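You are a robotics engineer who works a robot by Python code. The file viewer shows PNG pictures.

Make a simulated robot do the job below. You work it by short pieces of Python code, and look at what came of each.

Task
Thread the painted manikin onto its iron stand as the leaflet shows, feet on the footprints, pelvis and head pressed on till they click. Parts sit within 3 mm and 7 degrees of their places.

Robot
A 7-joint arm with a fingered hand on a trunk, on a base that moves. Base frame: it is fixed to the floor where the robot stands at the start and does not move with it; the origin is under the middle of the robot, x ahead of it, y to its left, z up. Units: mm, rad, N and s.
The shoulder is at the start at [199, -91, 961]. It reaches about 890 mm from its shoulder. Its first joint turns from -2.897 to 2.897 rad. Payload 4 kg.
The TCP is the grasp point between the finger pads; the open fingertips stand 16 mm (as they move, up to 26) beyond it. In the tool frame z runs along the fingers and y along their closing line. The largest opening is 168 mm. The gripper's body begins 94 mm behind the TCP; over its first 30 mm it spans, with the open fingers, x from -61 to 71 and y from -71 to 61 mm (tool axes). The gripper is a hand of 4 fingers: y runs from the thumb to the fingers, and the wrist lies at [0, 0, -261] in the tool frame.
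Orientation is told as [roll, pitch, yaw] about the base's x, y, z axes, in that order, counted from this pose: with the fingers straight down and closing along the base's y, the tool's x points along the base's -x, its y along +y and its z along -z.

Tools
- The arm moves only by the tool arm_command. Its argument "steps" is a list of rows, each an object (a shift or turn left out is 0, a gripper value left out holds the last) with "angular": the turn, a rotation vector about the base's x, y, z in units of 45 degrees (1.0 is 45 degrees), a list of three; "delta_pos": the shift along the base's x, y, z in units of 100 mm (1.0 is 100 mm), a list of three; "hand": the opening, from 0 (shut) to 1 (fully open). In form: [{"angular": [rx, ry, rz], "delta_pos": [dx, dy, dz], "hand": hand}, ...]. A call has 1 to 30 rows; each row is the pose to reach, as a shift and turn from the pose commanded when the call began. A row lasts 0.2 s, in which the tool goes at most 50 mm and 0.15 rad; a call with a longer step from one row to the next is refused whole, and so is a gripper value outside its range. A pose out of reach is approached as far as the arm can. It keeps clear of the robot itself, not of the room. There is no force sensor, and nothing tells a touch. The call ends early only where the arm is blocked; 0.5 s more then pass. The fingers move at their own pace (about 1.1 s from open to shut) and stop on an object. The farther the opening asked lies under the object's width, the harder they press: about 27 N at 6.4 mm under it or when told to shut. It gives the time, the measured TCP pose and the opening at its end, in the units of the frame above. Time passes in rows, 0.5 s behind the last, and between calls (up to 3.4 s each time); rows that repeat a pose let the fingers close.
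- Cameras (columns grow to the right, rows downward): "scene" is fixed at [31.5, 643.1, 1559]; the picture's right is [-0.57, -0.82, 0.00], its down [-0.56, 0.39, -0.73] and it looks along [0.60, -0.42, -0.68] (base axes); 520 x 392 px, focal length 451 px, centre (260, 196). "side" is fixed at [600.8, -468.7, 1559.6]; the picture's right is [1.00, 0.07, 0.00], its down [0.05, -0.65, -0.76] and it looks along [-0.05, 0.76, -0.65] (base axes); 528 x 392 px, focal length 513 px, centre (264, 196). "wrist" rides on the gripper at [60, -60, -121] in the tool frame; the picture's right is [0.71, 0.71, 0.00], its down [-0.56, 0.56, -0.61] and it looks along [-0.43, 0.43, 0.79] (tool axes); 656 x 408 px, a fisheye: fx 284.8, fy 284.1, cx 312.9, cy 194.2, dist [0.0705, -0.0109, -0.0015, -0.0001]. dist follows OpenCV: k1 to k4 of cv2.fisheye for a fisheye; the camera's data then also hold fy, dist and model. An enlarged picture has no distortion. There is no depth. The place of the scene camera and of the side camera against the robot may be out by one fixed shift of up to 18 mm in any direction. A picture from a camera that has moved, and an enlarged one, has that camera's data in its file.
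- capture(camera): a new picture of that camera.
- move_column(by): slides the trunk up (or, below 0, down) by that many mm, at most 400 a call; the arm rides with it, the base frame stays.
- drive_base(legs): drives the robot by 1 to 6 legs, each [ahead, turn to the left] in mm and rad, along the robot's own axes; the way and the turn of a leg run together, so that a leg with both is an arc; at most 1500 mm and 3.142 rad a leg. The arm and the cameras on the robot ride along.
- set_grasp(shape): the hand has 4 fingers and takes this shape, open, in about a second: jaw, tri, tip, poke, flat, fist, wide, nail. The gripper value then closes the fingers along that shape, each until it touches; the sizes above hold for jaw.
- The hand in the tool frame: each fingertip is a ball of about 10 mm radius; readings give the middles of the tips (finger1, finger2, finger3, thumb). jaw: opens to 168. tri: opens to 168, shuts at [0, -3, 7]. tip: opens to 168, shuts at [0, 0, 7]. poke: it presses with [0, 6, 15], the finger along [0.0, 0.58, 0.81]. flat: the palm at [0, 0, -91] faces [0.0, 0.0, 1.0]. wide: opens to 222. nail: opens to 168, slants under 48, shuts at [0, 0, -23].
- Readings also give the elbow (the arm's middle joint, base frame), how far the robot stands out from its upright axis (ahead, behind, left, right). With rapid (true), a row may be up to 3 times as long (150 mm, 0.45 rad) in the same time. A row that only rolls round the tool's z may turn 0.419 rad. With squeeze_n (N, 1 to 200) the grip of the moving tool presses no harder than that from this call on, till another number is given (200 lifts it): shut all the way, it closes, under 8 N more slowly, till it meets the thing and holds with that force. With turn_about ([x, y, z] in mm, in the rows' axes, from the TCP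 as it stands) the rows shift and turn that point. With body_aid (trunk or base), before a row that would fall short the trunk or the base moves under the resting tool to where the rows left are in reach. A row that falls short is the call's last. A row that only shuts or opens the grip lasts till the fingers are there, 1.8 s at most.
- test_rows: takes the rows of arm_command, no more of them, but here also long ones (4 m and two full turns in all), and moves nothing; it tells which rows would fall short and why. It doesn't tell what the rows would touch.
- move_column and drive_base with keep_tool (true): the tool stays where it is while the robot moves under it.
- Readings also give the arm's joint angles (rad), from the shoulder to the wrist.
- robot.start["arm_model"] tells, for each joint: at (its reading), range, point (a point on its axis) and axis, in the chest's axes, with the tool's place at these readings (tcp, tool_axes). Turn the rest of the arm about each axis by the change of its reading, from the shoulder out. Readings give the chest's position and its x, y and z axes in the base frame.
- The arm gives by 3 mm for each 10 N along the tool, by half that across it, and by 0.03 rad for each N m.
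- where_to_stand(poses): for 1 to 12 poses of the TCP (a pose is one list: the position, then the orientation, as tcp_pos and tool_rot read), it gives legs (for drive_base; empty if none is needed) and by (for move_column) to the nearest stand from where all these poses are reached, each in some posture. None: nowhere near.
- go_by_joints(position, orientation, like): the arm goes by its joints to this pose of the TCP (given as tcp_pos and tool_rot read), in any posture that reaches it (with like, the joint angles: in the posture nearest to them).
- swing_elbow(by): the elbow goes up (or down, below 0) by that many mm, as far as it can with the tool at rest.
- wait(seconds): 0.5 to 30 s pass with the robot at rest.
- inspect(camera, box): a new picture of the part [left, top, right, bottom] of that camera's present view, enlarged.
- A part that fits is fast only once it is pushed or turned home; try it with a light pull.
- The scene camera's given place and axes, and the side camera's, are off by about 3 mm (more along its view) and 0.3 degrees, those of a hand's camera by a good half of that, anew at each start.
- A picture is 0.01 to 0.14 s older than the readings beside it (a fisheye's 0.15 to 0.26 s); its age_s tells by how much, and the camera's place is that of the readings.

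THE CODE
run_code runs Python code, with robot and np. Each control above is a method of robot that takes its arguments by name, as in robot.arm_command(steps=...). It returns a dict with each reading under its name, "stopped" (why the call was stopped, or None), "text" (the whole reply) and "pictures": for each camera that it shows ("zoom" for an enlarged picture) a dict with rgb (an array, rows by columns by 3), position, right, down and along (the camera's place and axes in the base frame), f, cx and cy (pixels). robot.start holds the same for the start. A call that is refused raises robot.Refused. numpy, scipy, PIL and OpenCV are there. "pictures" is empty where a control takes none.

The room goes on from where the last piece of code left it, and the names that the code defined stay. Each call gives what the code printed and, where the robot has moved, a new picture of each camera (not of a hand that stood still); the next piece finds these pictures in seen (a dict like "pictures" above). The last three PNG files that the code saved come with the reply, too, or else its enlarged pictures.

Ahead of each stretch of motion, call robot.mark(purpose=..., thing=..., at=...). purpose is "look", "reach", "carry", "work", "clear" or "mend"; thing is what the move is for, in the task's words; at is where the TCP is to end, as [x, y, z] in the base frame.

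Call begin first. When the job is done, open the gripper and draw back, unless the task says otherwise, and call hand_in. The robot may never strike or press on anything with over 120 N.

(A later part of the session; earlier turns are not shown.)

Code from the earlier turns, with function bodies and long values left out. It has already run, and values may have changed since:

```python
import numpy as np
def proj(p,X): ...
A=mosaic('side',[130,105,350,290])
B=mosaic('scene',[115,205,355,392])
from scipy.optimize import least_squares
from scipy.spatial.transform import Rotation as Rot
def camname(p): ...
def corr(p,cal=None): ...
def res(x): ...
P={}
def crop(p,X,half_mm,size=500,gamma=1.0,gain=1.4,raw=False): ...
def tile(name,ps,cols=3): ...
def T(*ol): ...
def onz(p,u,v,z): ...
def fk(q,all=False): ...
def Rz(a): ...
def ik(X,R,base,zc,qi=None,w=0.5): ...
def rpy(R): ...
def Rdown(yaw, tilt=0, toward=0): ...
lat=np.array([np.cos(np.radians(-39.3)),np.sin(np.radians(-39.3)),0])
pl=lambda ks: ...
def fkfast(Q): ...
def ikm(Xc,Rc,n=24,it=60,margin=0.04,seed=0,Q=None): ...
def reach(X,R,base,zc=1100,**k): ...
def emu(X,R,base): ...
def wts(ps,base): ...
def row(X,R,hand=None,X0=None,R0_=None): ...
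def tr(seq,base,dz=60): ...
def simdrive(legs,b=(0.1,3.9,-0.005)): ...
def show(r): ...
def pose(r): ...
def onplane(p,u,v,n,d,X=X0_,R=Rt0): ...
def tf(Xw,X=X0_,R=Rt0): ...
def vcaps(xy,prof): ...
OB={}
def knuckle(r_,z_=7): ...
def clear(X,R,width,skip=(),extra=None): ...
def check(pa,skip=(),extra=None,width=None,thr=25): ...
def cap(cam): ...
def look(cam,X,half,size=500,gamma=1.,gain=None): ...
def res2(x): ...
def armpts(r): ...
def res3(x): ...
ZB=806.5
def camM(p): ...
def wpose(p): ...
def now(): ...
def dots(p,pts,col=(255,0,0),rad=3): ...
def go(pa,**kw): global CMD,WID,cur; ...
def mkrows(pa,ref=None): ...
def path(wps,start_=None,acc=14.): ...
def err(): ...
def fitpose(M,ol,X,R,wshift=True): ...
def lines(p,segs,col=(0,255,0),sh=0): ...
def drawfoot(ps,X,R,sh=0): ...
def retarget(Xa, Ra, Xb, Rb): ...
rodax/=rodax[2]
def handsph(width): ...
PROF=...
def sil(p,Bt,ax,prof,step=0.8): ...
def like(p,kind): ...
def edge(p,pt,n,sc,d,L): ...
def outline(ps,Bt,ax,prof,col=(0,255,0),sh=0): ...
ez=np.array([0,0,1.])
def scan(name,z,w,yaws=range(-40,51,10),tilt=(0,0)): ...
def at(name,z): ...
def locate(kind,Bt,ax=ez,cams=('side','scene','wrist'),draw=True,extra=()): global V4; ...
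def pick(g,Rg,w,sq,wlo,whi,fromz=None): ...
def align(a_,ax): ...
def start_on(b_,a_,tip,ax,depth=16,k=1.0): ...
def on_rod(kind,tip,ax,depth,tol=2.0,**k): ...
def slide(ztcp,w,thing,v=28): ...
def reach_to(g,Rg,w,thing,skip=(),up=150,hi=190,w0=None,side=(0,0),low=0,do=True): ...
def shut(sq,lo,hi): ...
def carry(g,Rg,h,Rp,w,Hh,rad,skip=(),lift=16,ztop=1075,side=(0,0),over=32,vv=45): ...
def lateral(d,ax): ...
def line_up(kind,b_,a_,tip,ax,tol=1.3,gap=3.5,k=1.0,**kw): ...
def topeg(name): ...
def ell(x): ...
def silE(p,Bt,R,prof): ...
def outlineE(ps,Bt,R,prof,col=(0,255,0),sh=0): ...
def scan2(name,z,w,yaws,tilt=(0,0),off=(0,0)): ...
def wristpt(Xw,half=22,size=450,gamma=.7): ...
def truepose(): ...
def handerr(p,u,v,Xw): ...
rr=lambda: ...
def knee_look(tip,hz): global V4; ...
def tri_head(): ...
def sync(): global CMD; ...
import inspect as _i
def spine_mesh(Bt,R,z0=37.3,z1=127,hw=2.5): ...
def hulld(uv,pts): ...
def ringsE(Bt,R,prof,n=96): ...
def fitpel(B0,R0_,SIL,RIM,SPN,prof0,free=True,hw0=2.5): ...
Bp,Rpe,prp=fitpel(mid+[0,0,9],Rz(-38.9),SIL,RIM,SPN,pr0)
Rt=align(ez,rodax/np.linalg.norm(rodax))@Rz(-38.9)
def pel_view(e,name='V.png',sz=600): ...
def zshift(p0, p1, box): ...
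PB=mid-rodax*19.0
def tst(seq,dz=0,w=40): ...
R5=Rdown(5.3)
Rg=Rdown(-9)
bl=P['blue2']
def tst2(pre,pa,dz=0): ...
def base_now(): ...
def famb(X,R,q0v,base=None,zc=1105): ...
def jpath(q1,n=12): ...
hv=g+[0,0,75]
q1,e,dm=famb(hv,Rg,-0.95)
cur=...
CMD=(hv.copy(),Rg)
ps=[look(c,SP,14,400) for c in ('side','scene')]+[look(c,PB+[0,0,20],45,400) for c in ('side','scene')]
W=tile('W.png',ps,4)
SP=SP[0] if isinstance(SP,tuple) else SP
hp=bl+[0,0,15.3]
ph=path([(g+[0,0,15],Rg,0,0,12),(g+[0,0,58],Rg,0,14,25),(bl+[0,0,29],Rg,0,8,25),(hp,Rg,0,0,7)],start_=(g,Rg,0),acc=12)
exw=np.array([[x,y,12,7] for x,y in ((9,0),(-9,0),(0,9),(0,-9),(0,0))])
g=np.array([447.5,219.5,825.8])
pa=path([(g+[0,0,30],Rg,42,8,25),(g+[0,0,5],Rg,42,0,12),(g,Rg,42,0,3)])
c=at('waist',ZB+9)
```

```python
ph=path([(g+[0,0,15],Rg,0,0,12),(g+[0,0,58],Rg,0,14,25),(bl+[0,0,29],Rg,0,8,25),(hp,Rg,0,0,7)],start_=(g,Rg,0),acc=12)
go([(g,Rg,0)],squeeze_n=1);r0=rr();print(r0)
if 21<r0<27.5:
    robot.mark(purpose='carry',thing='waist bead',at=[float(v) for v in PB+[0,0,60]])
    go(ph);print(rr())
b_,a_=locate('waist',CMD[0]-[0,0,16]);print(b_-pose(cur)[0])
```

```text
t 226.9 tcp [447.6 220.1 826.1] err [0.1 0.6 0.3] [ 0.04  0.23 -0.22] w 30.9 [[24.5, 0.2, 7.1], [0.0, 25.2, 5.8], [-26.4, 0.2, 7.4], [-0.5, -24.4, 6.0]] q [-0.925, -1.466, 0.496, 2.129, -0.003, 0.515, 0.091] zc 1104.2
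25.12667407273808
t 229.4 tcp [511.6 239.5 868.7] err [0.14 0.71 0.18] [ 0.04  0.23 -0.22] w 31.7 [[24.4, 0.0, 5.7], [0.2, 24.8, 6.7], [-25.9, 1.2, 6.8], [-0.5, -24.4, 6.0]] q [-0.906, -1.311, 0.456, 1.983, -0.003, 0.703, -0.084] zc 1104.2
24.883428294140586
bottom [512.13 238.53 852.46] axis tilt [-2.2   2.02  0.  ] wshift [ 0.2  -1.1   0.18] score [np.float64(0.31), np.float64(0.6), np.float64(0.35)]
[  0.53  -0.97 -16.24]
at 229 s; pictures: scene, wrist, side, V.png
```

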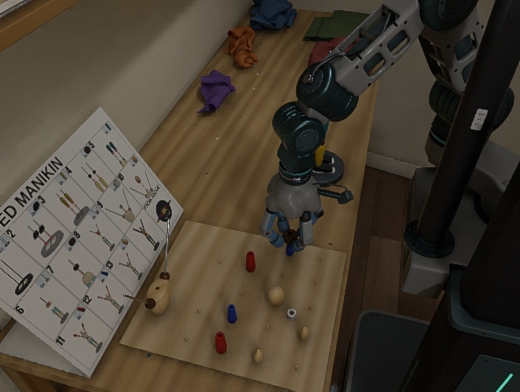

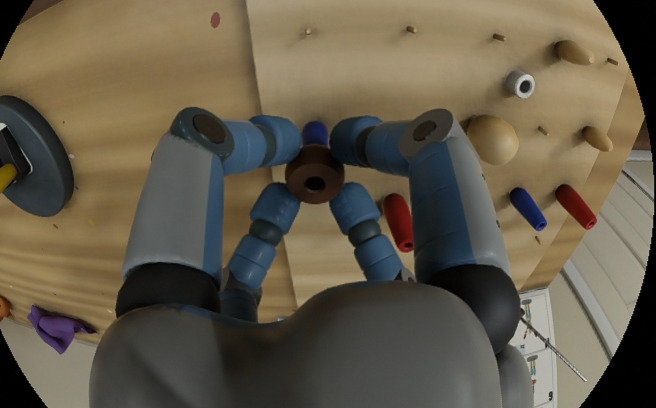

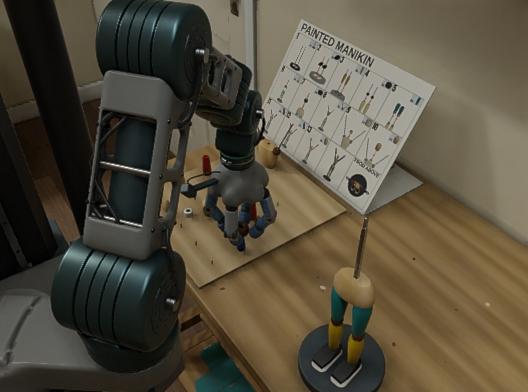

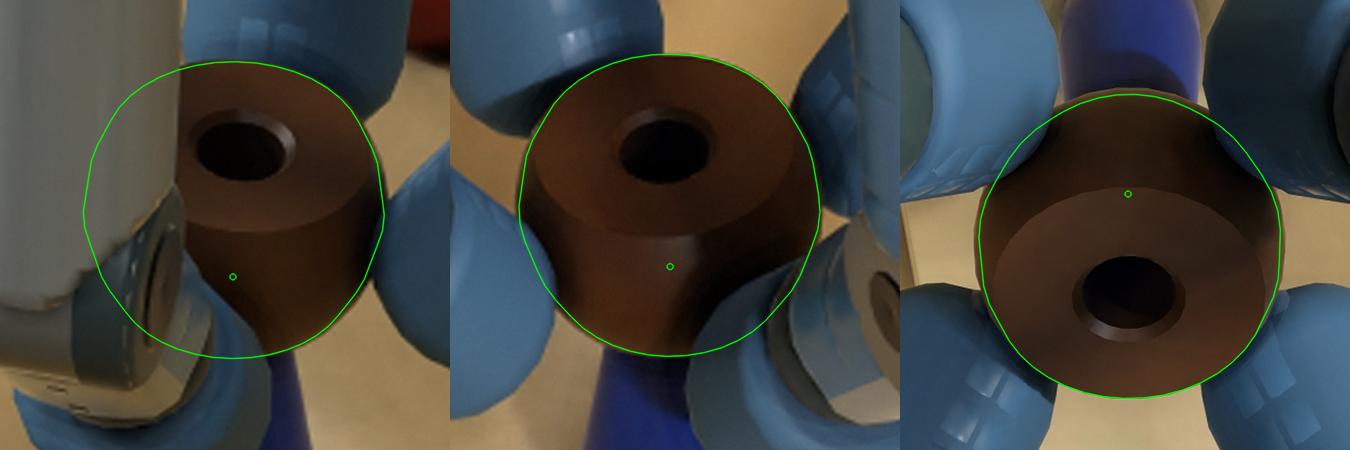

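```python
topeg('waist')
Rw=Rdown(5.3)
pc_=path([(CMD[0]+[0,0,12],Rg,0,0,10),([525,222,1180],Rg,0,110,40),(SP+[0,0,48],Rw,0,24,36),(SP+[0,0,23],Rw,0,0,14)],acc=10)
if check(pc_,width=30,extra=exw):
    go(pc_);print(rr())
    b_,a_=locate('waist',SP+[0,0,7],extra=[SP]);print(b_-SP,b_-pose(cur)[0])
```

```text
20 rows; clearances {'blue2': (np.float64(1.3), 0), 'spine': (np.float64(2.1), 19)}
every row is in reach
t 233.8 tcp [ 700.3   -0.4 1149.5] err [ 0.98 -0.62 -1.75] [-0.06  0.05 -0.14] w 31.5 [[24.4, 0.0, 5.7], [0.1, 24.5, 5.7], [-25.9, 1.2, 6.8], [-0.5, -24.4, 6.0]] q [-0.518, -0.916, 0.065, 1.468, -0.026, 1.611, -1.096] zc 1104.2
24.808277704710967
bottom [ 700.97    0.49 1133.96] axis tilt [-4.    5.19  0.  ] wshift [-0.93 -0.82  0.06] score [np.float64(0.27), np.float64(0.32), np.float64(0.47)]
[1.66 0.27 5.71] [  0.67   0.89 -15.54]
at 234 s; pictures: scene, wrist, side, V.png
```

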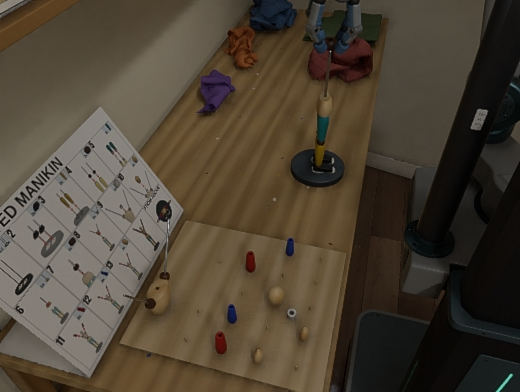

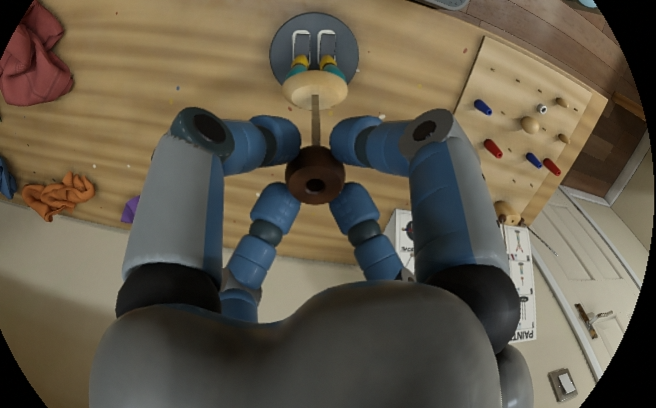

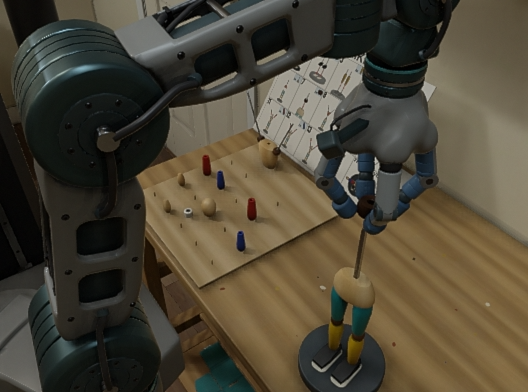

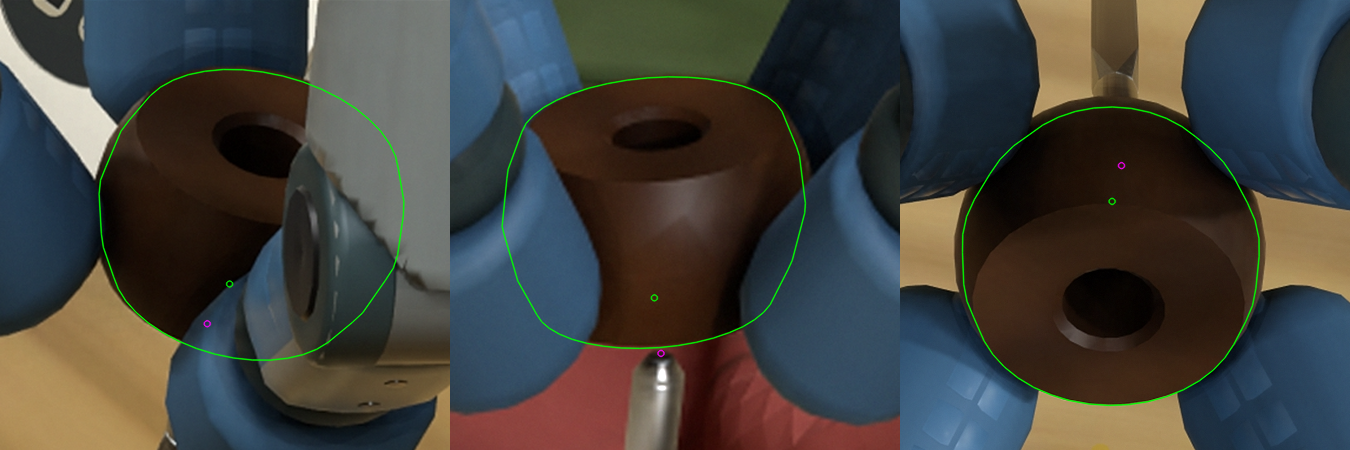

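```python
X1=CMD[0]+[-1.7,-0.7,0]
Rw2=Rot.from_rotvec(np.radians([2.2,-2.2,0])).as_matrix()@Rw
X1=X1+[-0.6,-0.6,0]*np.array(1)
pa=path([(X1-rodax*2,Rw2,0,1,4),(X1-rodax*16,Rw2,0,0,6),(X1+[0.3,0.3,0]-rodax*40,Rw,0,0,10)],acc=6)
print(tst2([],pa));go(pa);print(rr())
b_,a_=locate('waist',SP-rodax*34.5,extra=[SP]);print(b_-SP,b_-pose(cur)[0])
```

```text
0+11 every row is in reach
t 236.7 tcp [ 696.4   -0.1 1111.4] err [-1.14  0.83  0.15] [ 0.07 -0.17 -0.09] w 31.5 [[22.6, -0.5, 6.3], [0.3, 24.5, 7.4], [-26.5, -0.1, 5.4], [-0.5, -24.4, 6.0]] q [-0.019, -1.583, 0.374, 1.194, 0.471, 1.569, -1.422] zc 1103.6
24.503169513591686
bottom [ 699.17    2.68 1098.86] axis tilt [ 1.36  0.24 -0.  ] wshift [-1.75 -0.09 -0.46] score [np.float64(0.27), np.float64(0.05), np.float64(0.55)]
[ -0.15   2.46 -29.39] [  2.77   2.78 -12.54]
at 237 s; pictures: scene, wrist, side, V.png
```

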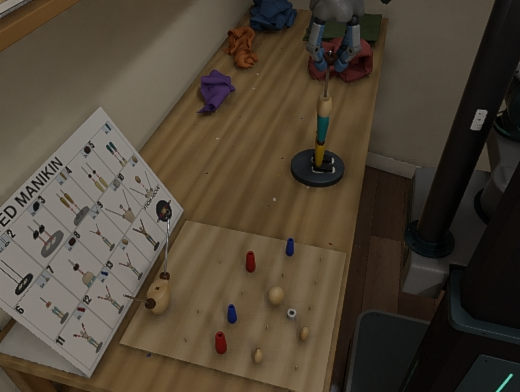

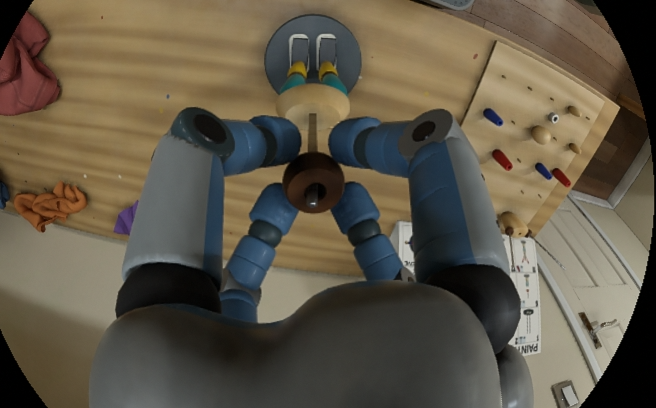

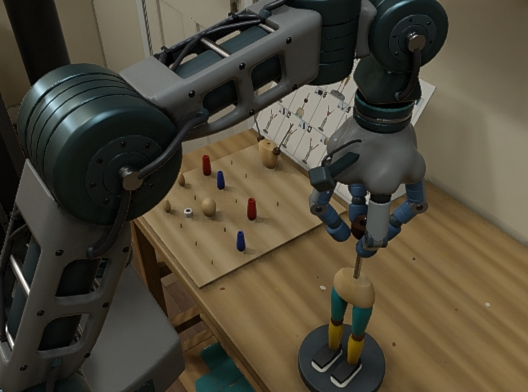

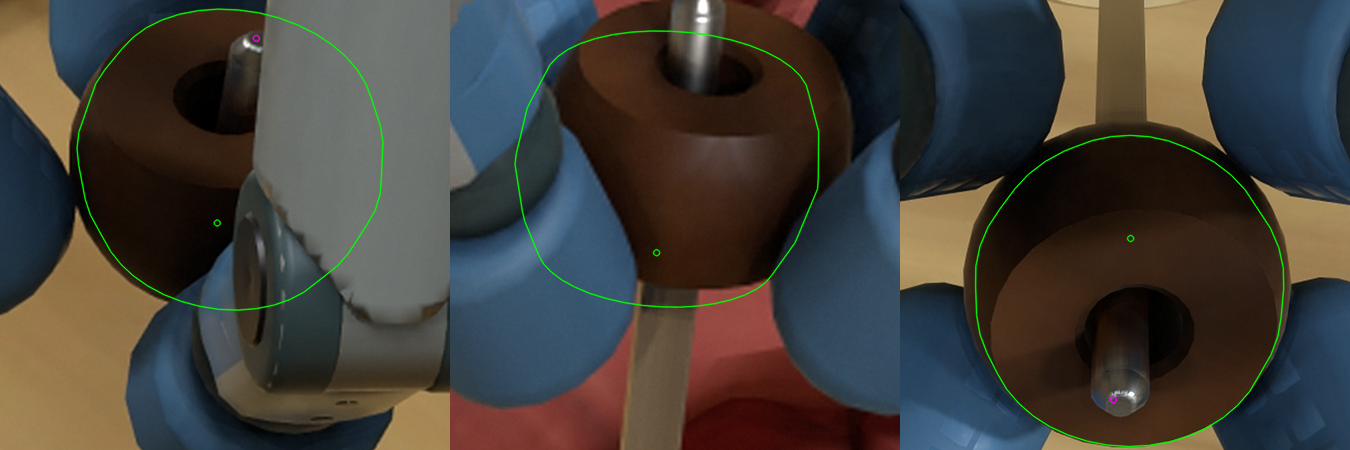

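```python
ax_=lambda z: SP-rodax*(SP[2]-z)
pa=path([(ax_(1107)+[0.5,-0.3,0],Rw,0,2,5),(ax_(1043)+[0.3,-0.2,0],Rw,0,0,18)],acc=8)
print(tst2([],pa));go(pa);print(rr())
V=tile('V.png',[look(k,ax_(1065),70,550) for k in ('side','scene','wrist')],3)
```

```text
0+7 every row is in reach
t 238.5 tcp [ 700.3   -0.3 1044.3] err [0.22 0.   1.3 ] [ 0.07 -0.17 -0.09] w 10.0 [[16.1, 0.1, 7.3], [0.3, 15.5, 7.6], [-16.6, -0.4, 6.9], [-0.4, -15.0, 6.4]] q [0.424, -2.005, 0.777, 0.791, 0.618, 1.571, -1.59] zc 1105.9
15.803341118311652
at 238 s; pictures: scene, wrist, side, V.png
```

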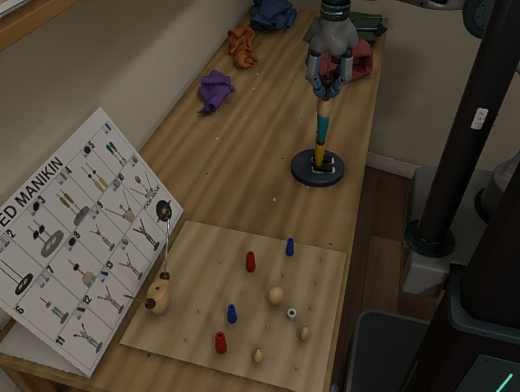

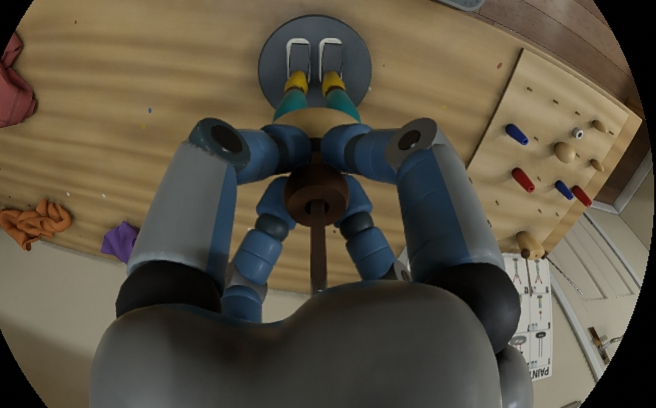

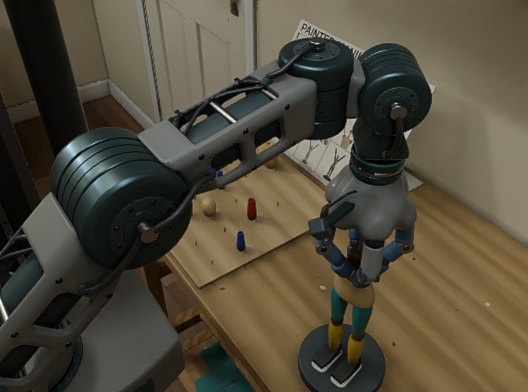

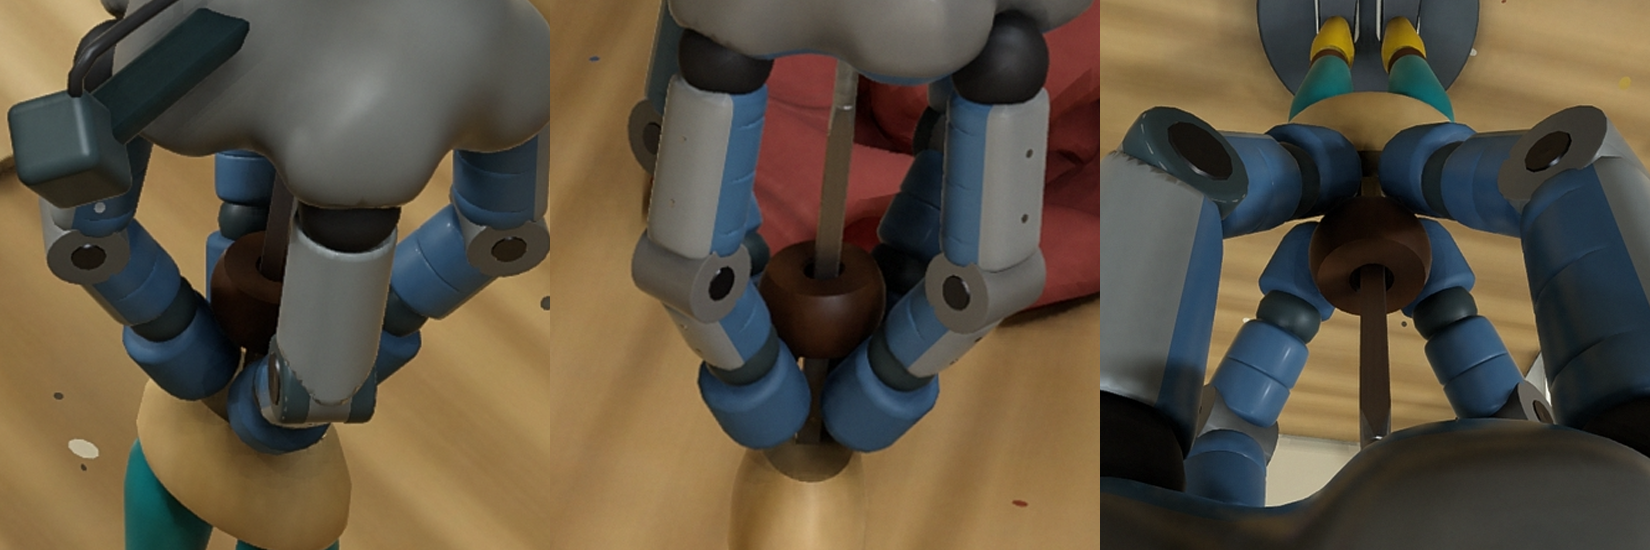

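```python
robot.mark(purpose='clear',thing='waist bead',at=[float(v) for v in PB+[0,0,122]-lat*115])
go([(CMD[0],CMD[1],52)],squeeze_n=10)
OB['waist']=[(PB+[0,0,46.5],PB+[0,0,46.6],16.5)]
cc=np.array([547.9,520.2,845.])
ps=[look('scene',cc,55,700),look('side',cc,55,700),look('scene',cc+[0,0,50],120,700),look('side',cc+[0,0,50],120,700)]
V=tile('V.png',ps,2)
W=tile('W.png',[look(k,ax_(1035),60,500) for k in ('side','scene','wrist')],3)
print(OB['chest'],[k for k in P])
```

```text
t 239.3 tcp [ 700.3   -0.3 1044.4] err [0.22 0.   1.4 ] [ 0.07 -0.17 -0.09] w 52.1 [[35.9, 0.4, 6.4], [0.7, 34.8, 5.5], [-35.4, 0.0, 6.4], [0.5, -35.8, 7.3]] q [0.424, -2.007, 0.778, 0.789, 0.618, 1.571, -1.59] zc 1105.9
[(array([539.05, 531.31, 852.59]), array([557.  , 509.82, 852.59]), 19), (array([548.03, 520.56, 819.59]), array([548.03, 520.56, 849.59]), 22), (array([569.77, 493.78, 870.32]), array([601.98, 454.34, 968.31]), 2), (array([525.37, 546.91, 871.38]), array([492.42, 585.41, 968.31]), 2), (array([569.77, 493.78, 866.32]), array([569.77, 493.78, 870.32]), 11), (array([525.37, 546.91, 867.38]), array([525.37, 546.91, 871.38]), 11)] ['teal1', 'teal2', 'yel1', 'yel2', 'red1', 'red2', 'blue1', 'blue2', 'knee1', 'knee2', 'waist', 'neck', 'foot1', 'foot2', 'chest', 'spine', 'hand1', 'hand2', 'bc1', 'bc2', 'peg1', 'peg2', 'peg3', 'peg4', 'rodLtop', 'rodRtop', 'rodLbot', 'rodRbot', 'armtipA', 'spotY', 'spotR', 'spotG', 'head']
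at 239 s; pictures: scene, wrist, side, V.png, W.png
```

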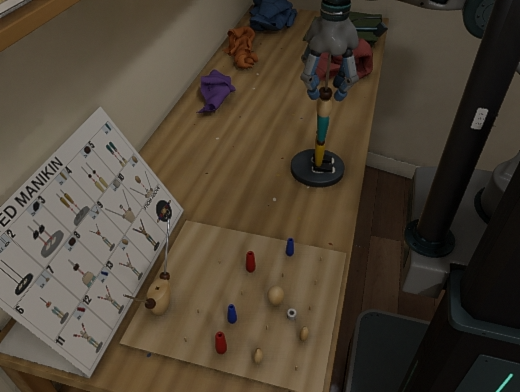

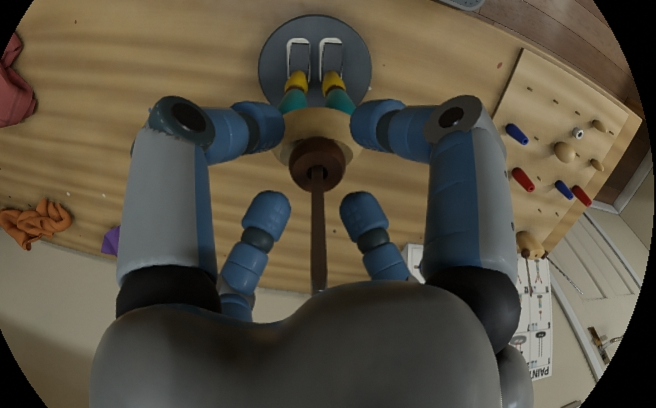

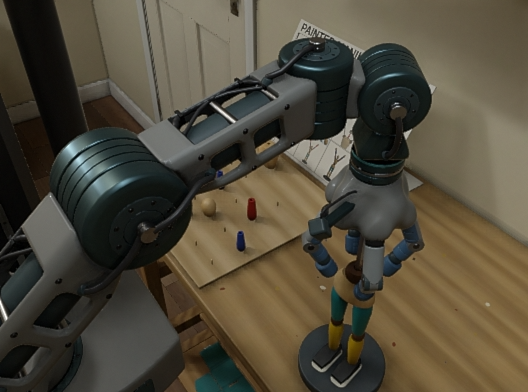

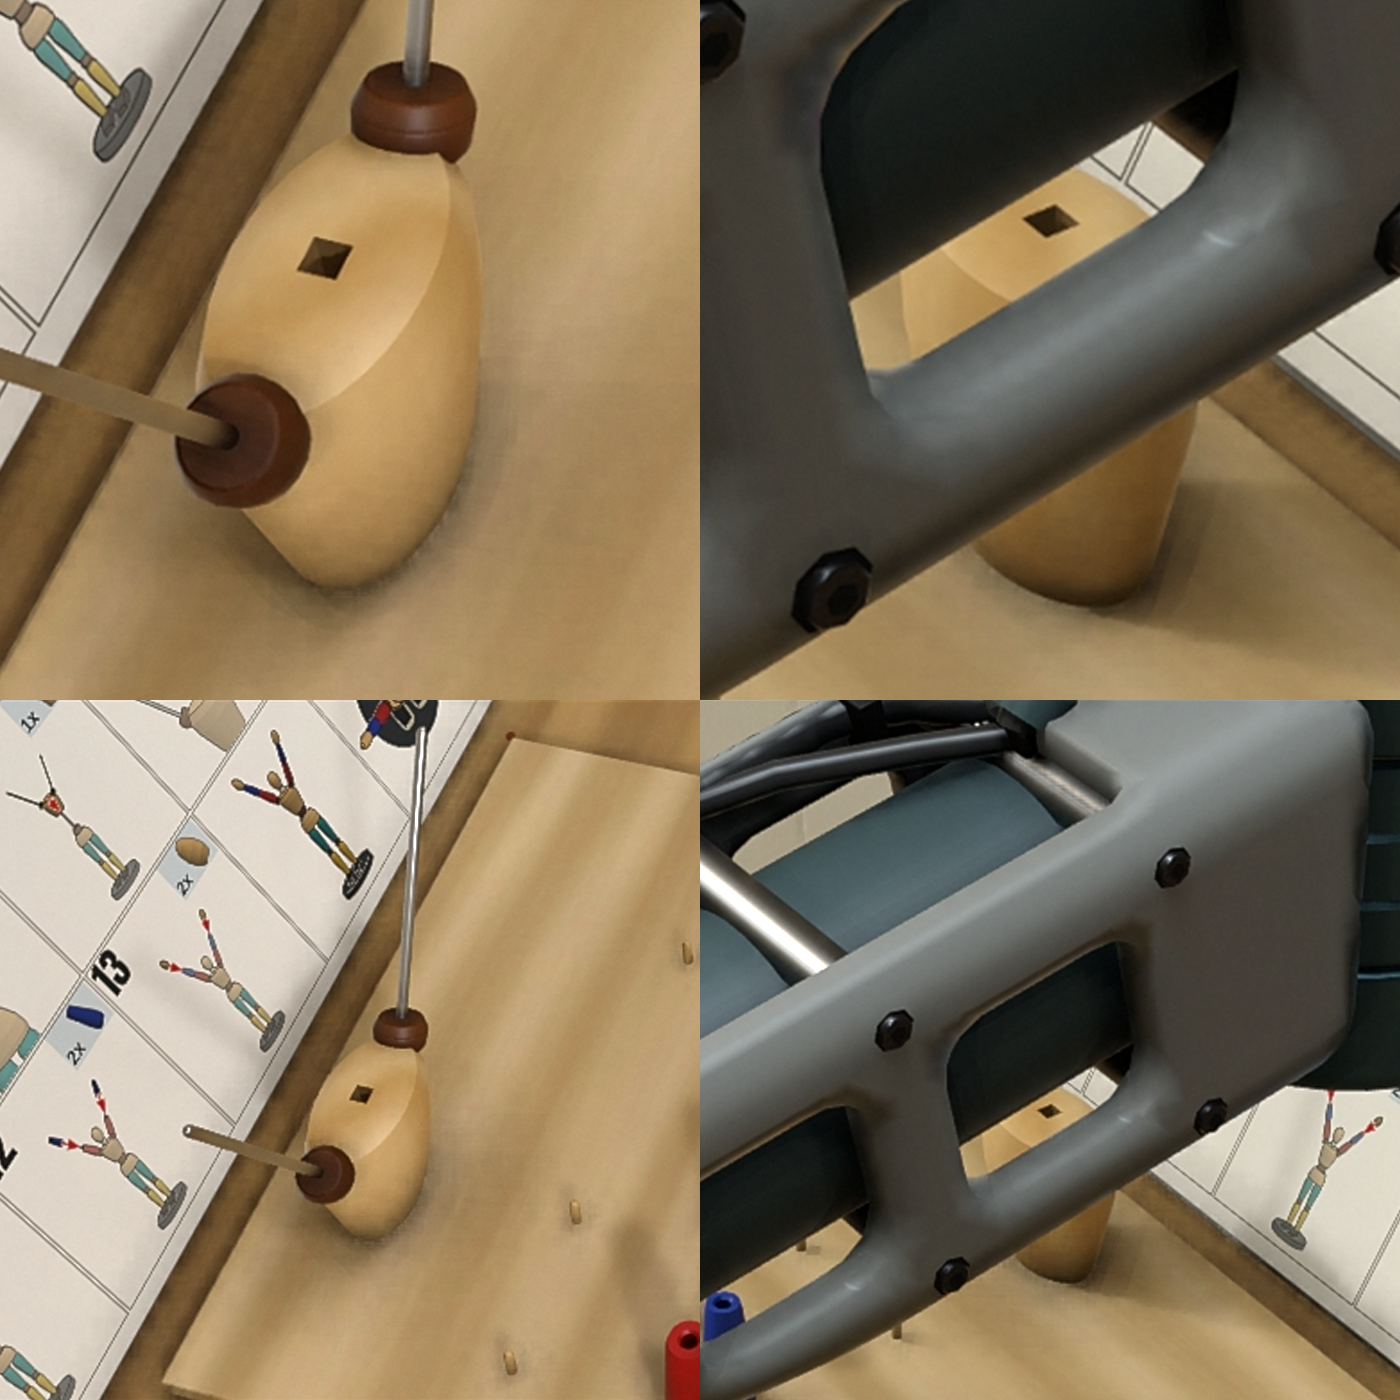

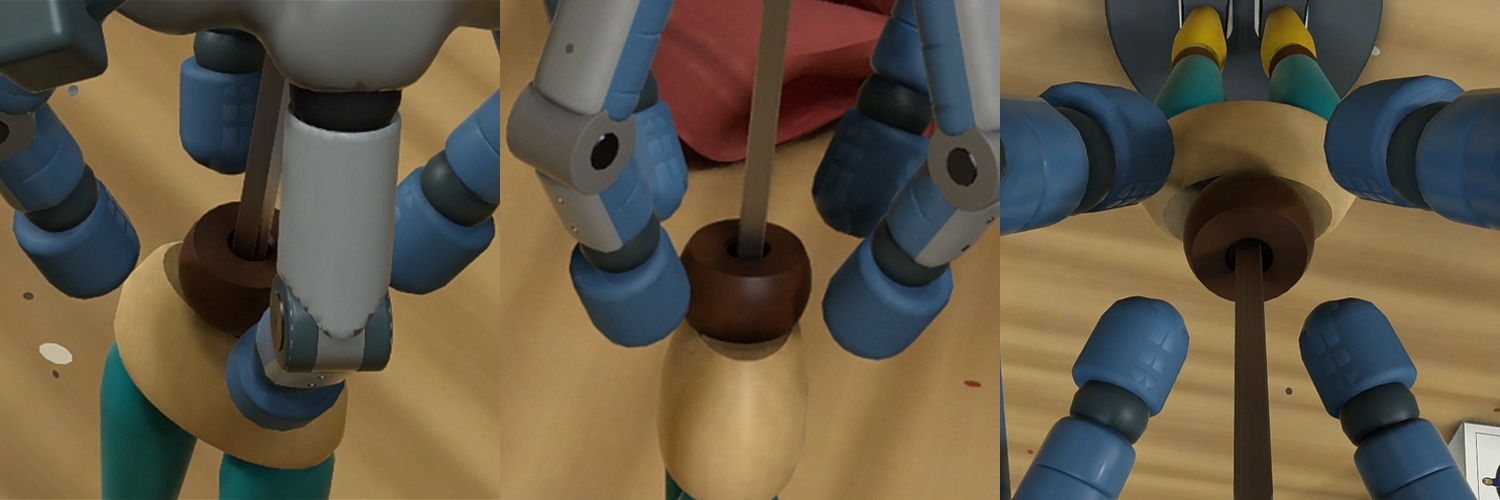

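```python
print(camname(A),camname(B),A['rgb'].shape)
sA=A if camname(A)=='scene' else B;sB=B if sA is A else A
ps=[look('scene',cc,55,800),crop(sB,cc,55,800,1.,1.4)]
V=tile('V.png',ps,2)
ps=[look('scene',cc+[0,0,60],110,800),crop(sB,cc+[0,0,60],110,800,1.,1.4)]
W=tile('W.png',ps,2)
```

```text
side scene (1110, 1320, 3)
at 239 s; pictures: V.png, W.png
```

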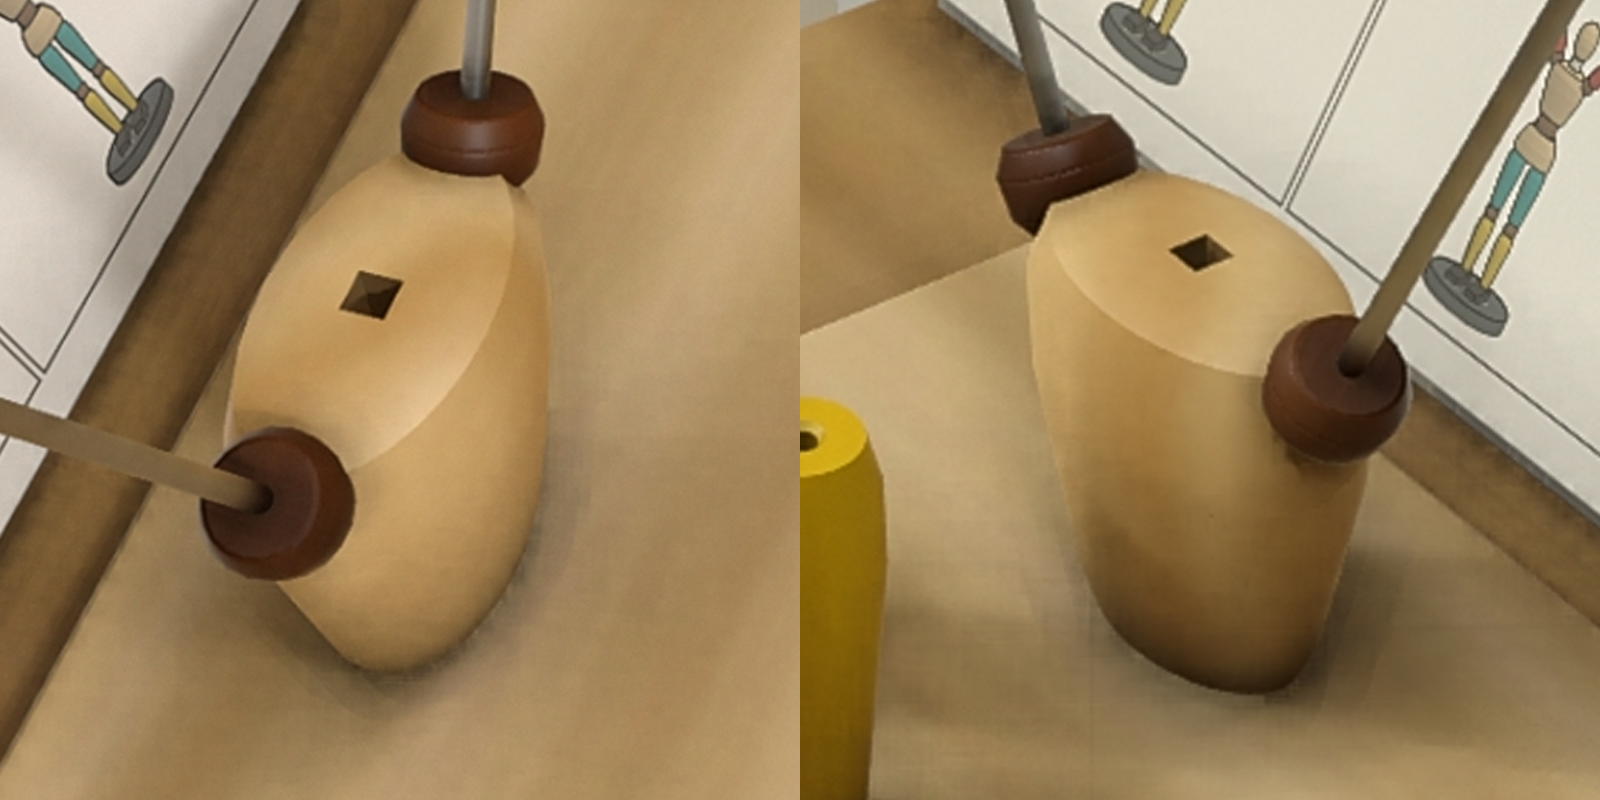

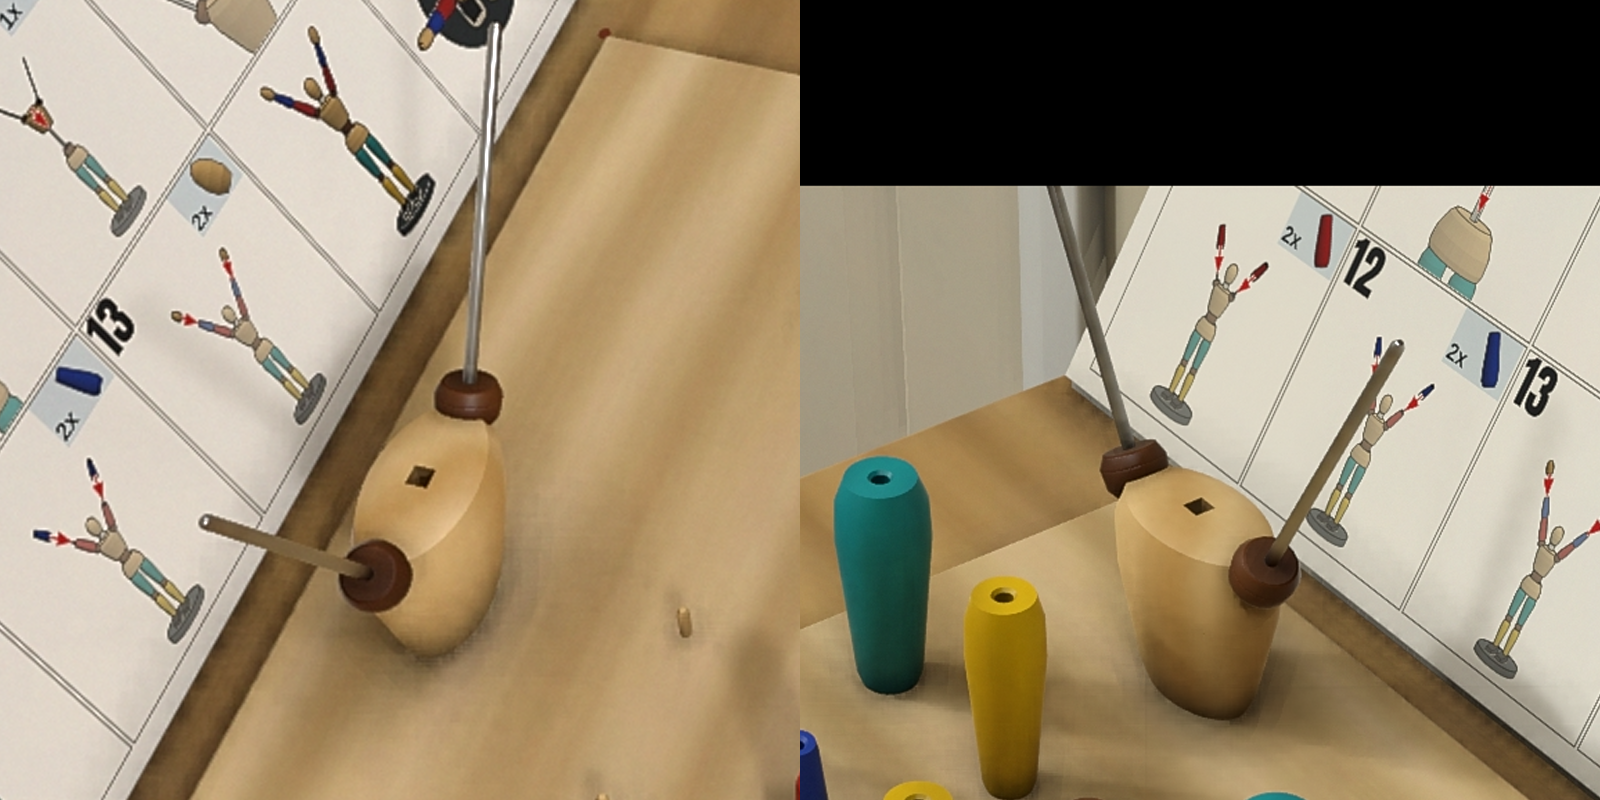

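```python
hole=T((V[0],371,295),(V[1],1201,253));shA=T((V[0],476,98),(V[1],1353,370));shB=T((V[0],262,497),(V[1],1056,130));tA=T((W[0],496,27),(W[1],1398,343))
print(hole,shA,shB,tA)
hc=np.array([onz(V[0],u,v,hole[2]) for u,v in [(356,270),(404,279),(386,320),(339,312)]]);print(np.linalg.norm(np.diff(hc,axis=0),axis=1),np.degrees(np.arctan2(*np.diff(hc,axis=0).T[[1,0]])))
tB=onz(W[0],205,521,tA[2]);print(tB,(tA+tB)/2,np.degrees(np.arctan2(*(tA-tB)[[1,0]])),np.degrees(np.arctan2(*(shA-shB)[[1,0]])),np.linalg.norm(tA-tB)/2,np.linalg.norm(shA-shB)/2)
SILc=[(V[0],[(240,335),(228,400),(275,582),(342,655),(365,670),(400,673),(440,660),(480,625),(515,570),(538,500),(549,420),(551,320),(545,255),(530,200)]),
(V[1],[(1028,265),(1031,345),(1055,460),(1085,570),(1105,620),(1140,655),(1200,683),(1260,694),(1290,688),(1315,660),(1345,570),(1368,465)])]
RIMc=[(V[0],[(505,178),(514,215),(510,275),(490,335),(455,390),(410,435),(355,470),(400,153),(350,180),(310,215),(270,272)]),(V[1],[(1050,215),(1058,255),(1090,300),(1140,336),(1200,362),(1260,376),(1140,170),(1200,181),(1260,205),(1315,245),(1345,285)])]
hd=np.degrees(np.arctan2(*(tA-tB)[[1,0]]))
CH0=np.r_[hole[:2],ZB];Hc=hole[2]-ZB
def fc(x):
    pr=[(0,x[0],x[0]*x[5]),(Hc*x[6],x[1],x[1]*x[5]),(Hc*x[7],x[2],x[2]*x[5]),(Hc*x[8],x[3],x[3]*x[5]),(Hc,x[4],x[4]*x[5])];r=[(x[6:9]-[.25,.6,.85])*3]
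    for p,pts in SILc: q=corr(p);r.append(hulld(proj(q,ringsE(CH0,Rz(hd),pr)),pts)/7.3)
    for p,pts in RIMc: q=corr(p);r.append(hulld(proj(q,ringsE(CH0,Rz(hd),pr[-1:])),pts)/7.3)
    fc.pr=pr;return np.concatenate(r)
s=least_squares(fc,[22,28,34,36,32,.55,.25,.6,.85]);fc(s.x);PCH=fc.pr;print(np.round(PCH,1),np.sqrt((s.fun**2).mean()))
ps=[look('scene',cc,55,700),crop(sB,cc,55,700,1.,1.4)];outlineE(ps,CH0,Rz(hd),PCH);outlineE(ps,CH0,Rz(hd),PCH[-1:],col=(255,0,0));tile('X.png',ps,2);
```

```text
[547.89 520.3  869.45] [569.7  494.11 869.63] [526.08 546.16 870.9 ] [601.75 454.35 967.86]
[6.9  6.77 6.67] [-137.46  133.54   43.68]
[492.89 586.02 967.86] [547.32 520.18 967.86] -50.41499542835235 -50.03536726239556 85.42013360769016 33.96182608784836
[[ 0.  19.  11.1]
 [ 4.9 22.3 13. ]
 [32.7 30.1 17.5]
 [49.5 32.  18.7]
 [62.9 28.1 16.4]] 1.1688902668669823
at 239 s; pictures: X.png
```

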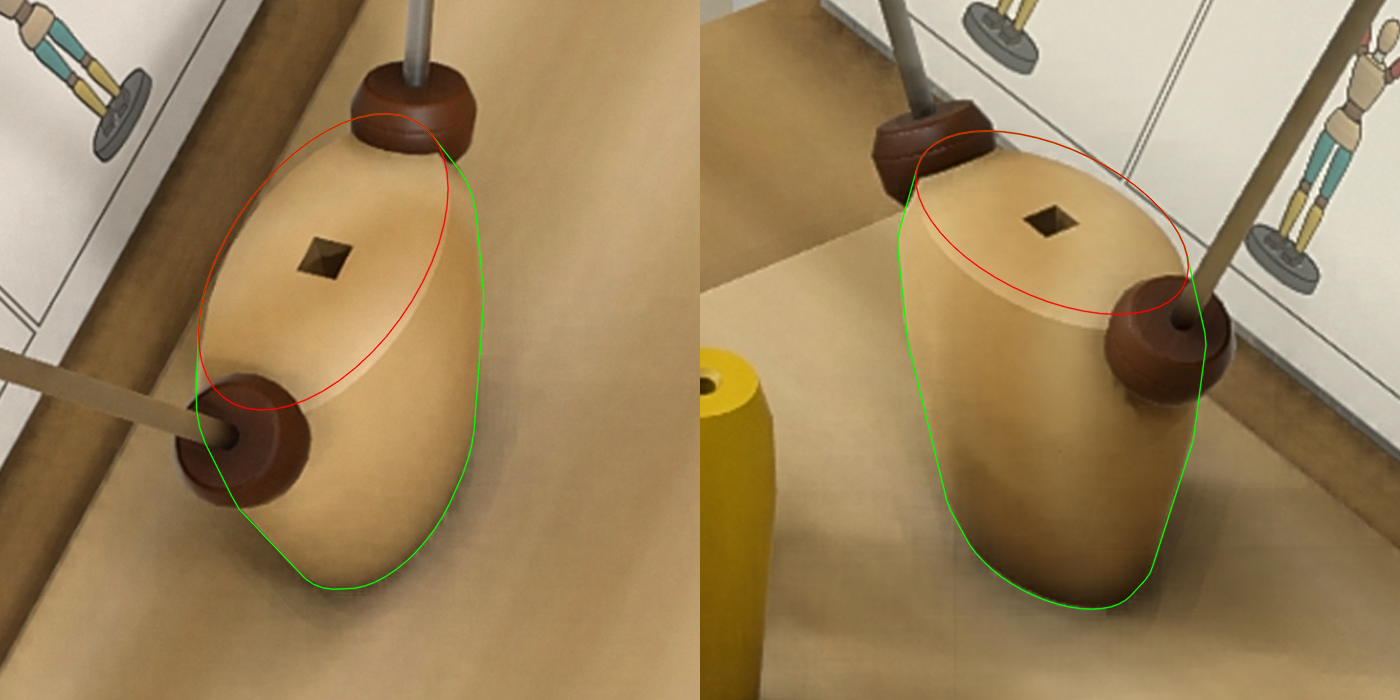

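```python
g=np.r_[hole[:2]+[-0.1,0],ZB+53];Rg=Rdown(hd+45)
OB['chest']=[(CH0+[0,0,49.5]+Rz(hd)@[13.3,0,0],CH0+[0,0,49.5]-Rz(hd)@[13.3,0,0],18.7),(CH0+[0,0,25]+Rz(hd)@[11,0,0],CH0+[0,0,25]-Rz(hd)@[11,0,0],16.5)]
OB['arms']=[(shA,tA,2),(shB,tB,2),(shA-(tA-shA)*.055,shA-(tA-shA)*.056,10.5),(shB-(tB-shB)*.055,shB-(tB-shB)*.056,10.5)]
pa=path([(PB+[0,0,122],R5,58,14,30),(PB+[0,0,120]-lat*110,R5,62,50,40),(np.r_[g[:2]+[-8,-10],1050],Rg,66,70,45),(g+[0,0,30],Rg,66,8,30),(g,Rg,66,0,12)])
ok=check(pa);print(np.array([p[0] for p in pa]).round())
pre=[(p[0],p[1]) for p in pa[5::6]]+[(g,Rg)]
Rc=Rdown(-38.9+45)
pc_=path([(g+[0,0,18],Rg,0,0,10),(np.r_[g[:2]+[-10,-20],1220],Rg,0,150,42),(SP+[0,0,53+32],Rc,0,24,40),(SP+[0,0,53+7],Rc,0,0,14)],start_=(g,Rg,0),acc=11)
print(tst2(pre,pc_[:30-len(pre)]))
```

```text
25 rows; clearances {'chest': (np.float64(5.9), 24), 'arms': (np.float64(8.9), 23), 'spine': (np.float64(12.0), 0), 'waist': (np.float64(12.1), 0), 'pelvis': (np.float64(22.1), 0)}
every row is in reach
[[ 700.   -0. 1051.]
 [ 700.    0. 1072.]
 [ 699.    1. 1095.]
 [ 687.   11. 1104.]
 [ 666.   28. 1103.]
 [ 638.   52. 1102.]
 [ 618.   82. 1100.]
 [ 607.  117. 1096.]
 [ 600.  158. 1092.]
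 [ 592.  200. 1087.]
 [ 585.  243. 1082.]
 [ 578.  286. 1076.]
 [ 571.  329. 1071.]
 [ 563.  372. 1066.]
 [ 556.  415. 1061.]
 [ 549.  457. 1055.]
 [ 544.  494. 1035.]
 [ 543.  512.  998.]
 [ 544.  515.  967.]
 [ 545.  517.  938.]
 [ 547.  519.  910.]
 [ 548.  520.  893.]
 [ 548.  520.  879.]
 [ 548.  520.  867.]
 [ 548.  520.  860.]]
5+25 would fall short: row 13, 14, 15, 16, 17, 18, 19 (row 13: the arm can't take that pose from this posture; short by 22.0 mm and 0.0 rad; another posture of the arm reaches the last pose; with body_aid the robot looks for a place fr
at 239 s; pictures: scene, wrist, side
```

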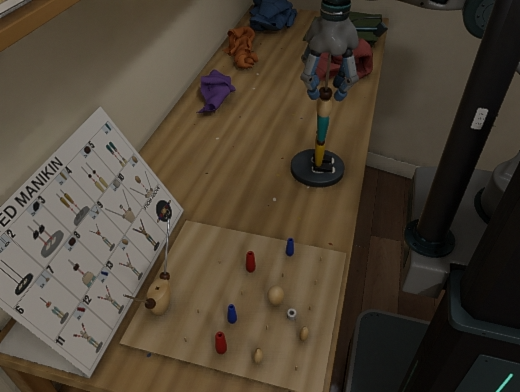

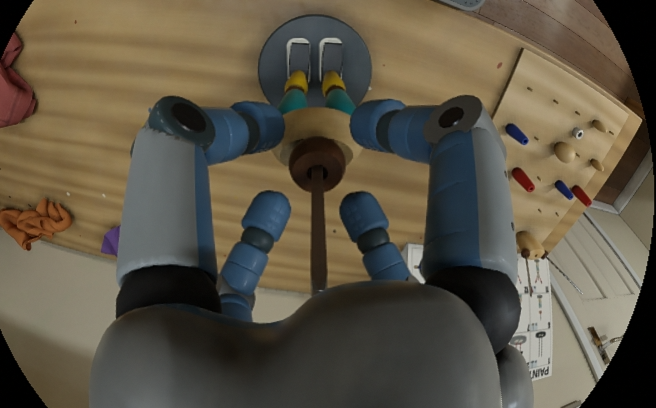

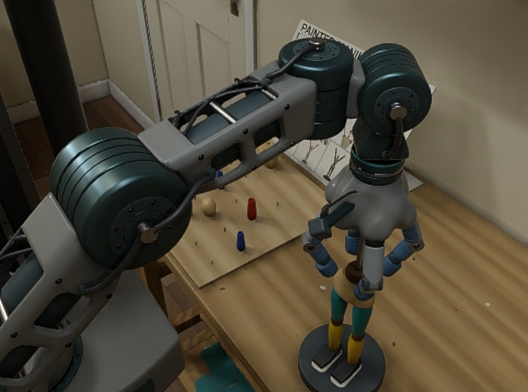

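```python
for via in ([[542,505,1010],[600,190,1205]],[[542,505,980],[590,230,1205]]):
    pc_=path([(g+[0,0,18],Rg,0,0,10),(via[0],Rg,0,70,42),(via[1],Rc,0,90,42),(SP+[0,0,53+30],Rc,0,22,40),(SP+[0,0,53+7],Rc,0,0,14)],start_=(g,Rg,0),acc=11)
    print(len(pc_),tst2(pre,pc_[:30-len(pre)]))
go(pa[:6]) if False else None
robot.mark(purpose='reach',thing='chest',at=[float(v) for v in g])
go(pa,squeeze_n=10)
ps=[look(k,cc,60,550) for k in ('side','scene','wrist')]
V=tile('V.png',ps,3)
ps=[look(c,SP,14,400) for c in ('side','scene')]+[look(c,PB+[0,0,40],45,400) for c in ('side','scene')]
for p in ps: dots(p,[SP],(255,0,255))
outline(ps[2:],PB+[0,0,37],ez,PROF['waist'])
W=tile('W.png',ps,4)
```

```text
24 5+24 every row is in reach
24 5+24 every row is in reach
t 244.8 tcp [549.  521.8 860.2] err [1.21 1.5  0.7 ] [-0.01 -0.06  0.03] w 63.9 [[42.2, 0.2, 6.9], [0.3, 42.6, 6.9], [-42.1, 0.1, 6.7], [0.2, -42.4, 7.4]] q [-2.007, -0.035, 1.112, 0.819, 0.0, 1.211, -0.326] zc 1103.5
at 245 s; pictures: scene, wrist, side, V.png, W.png
```

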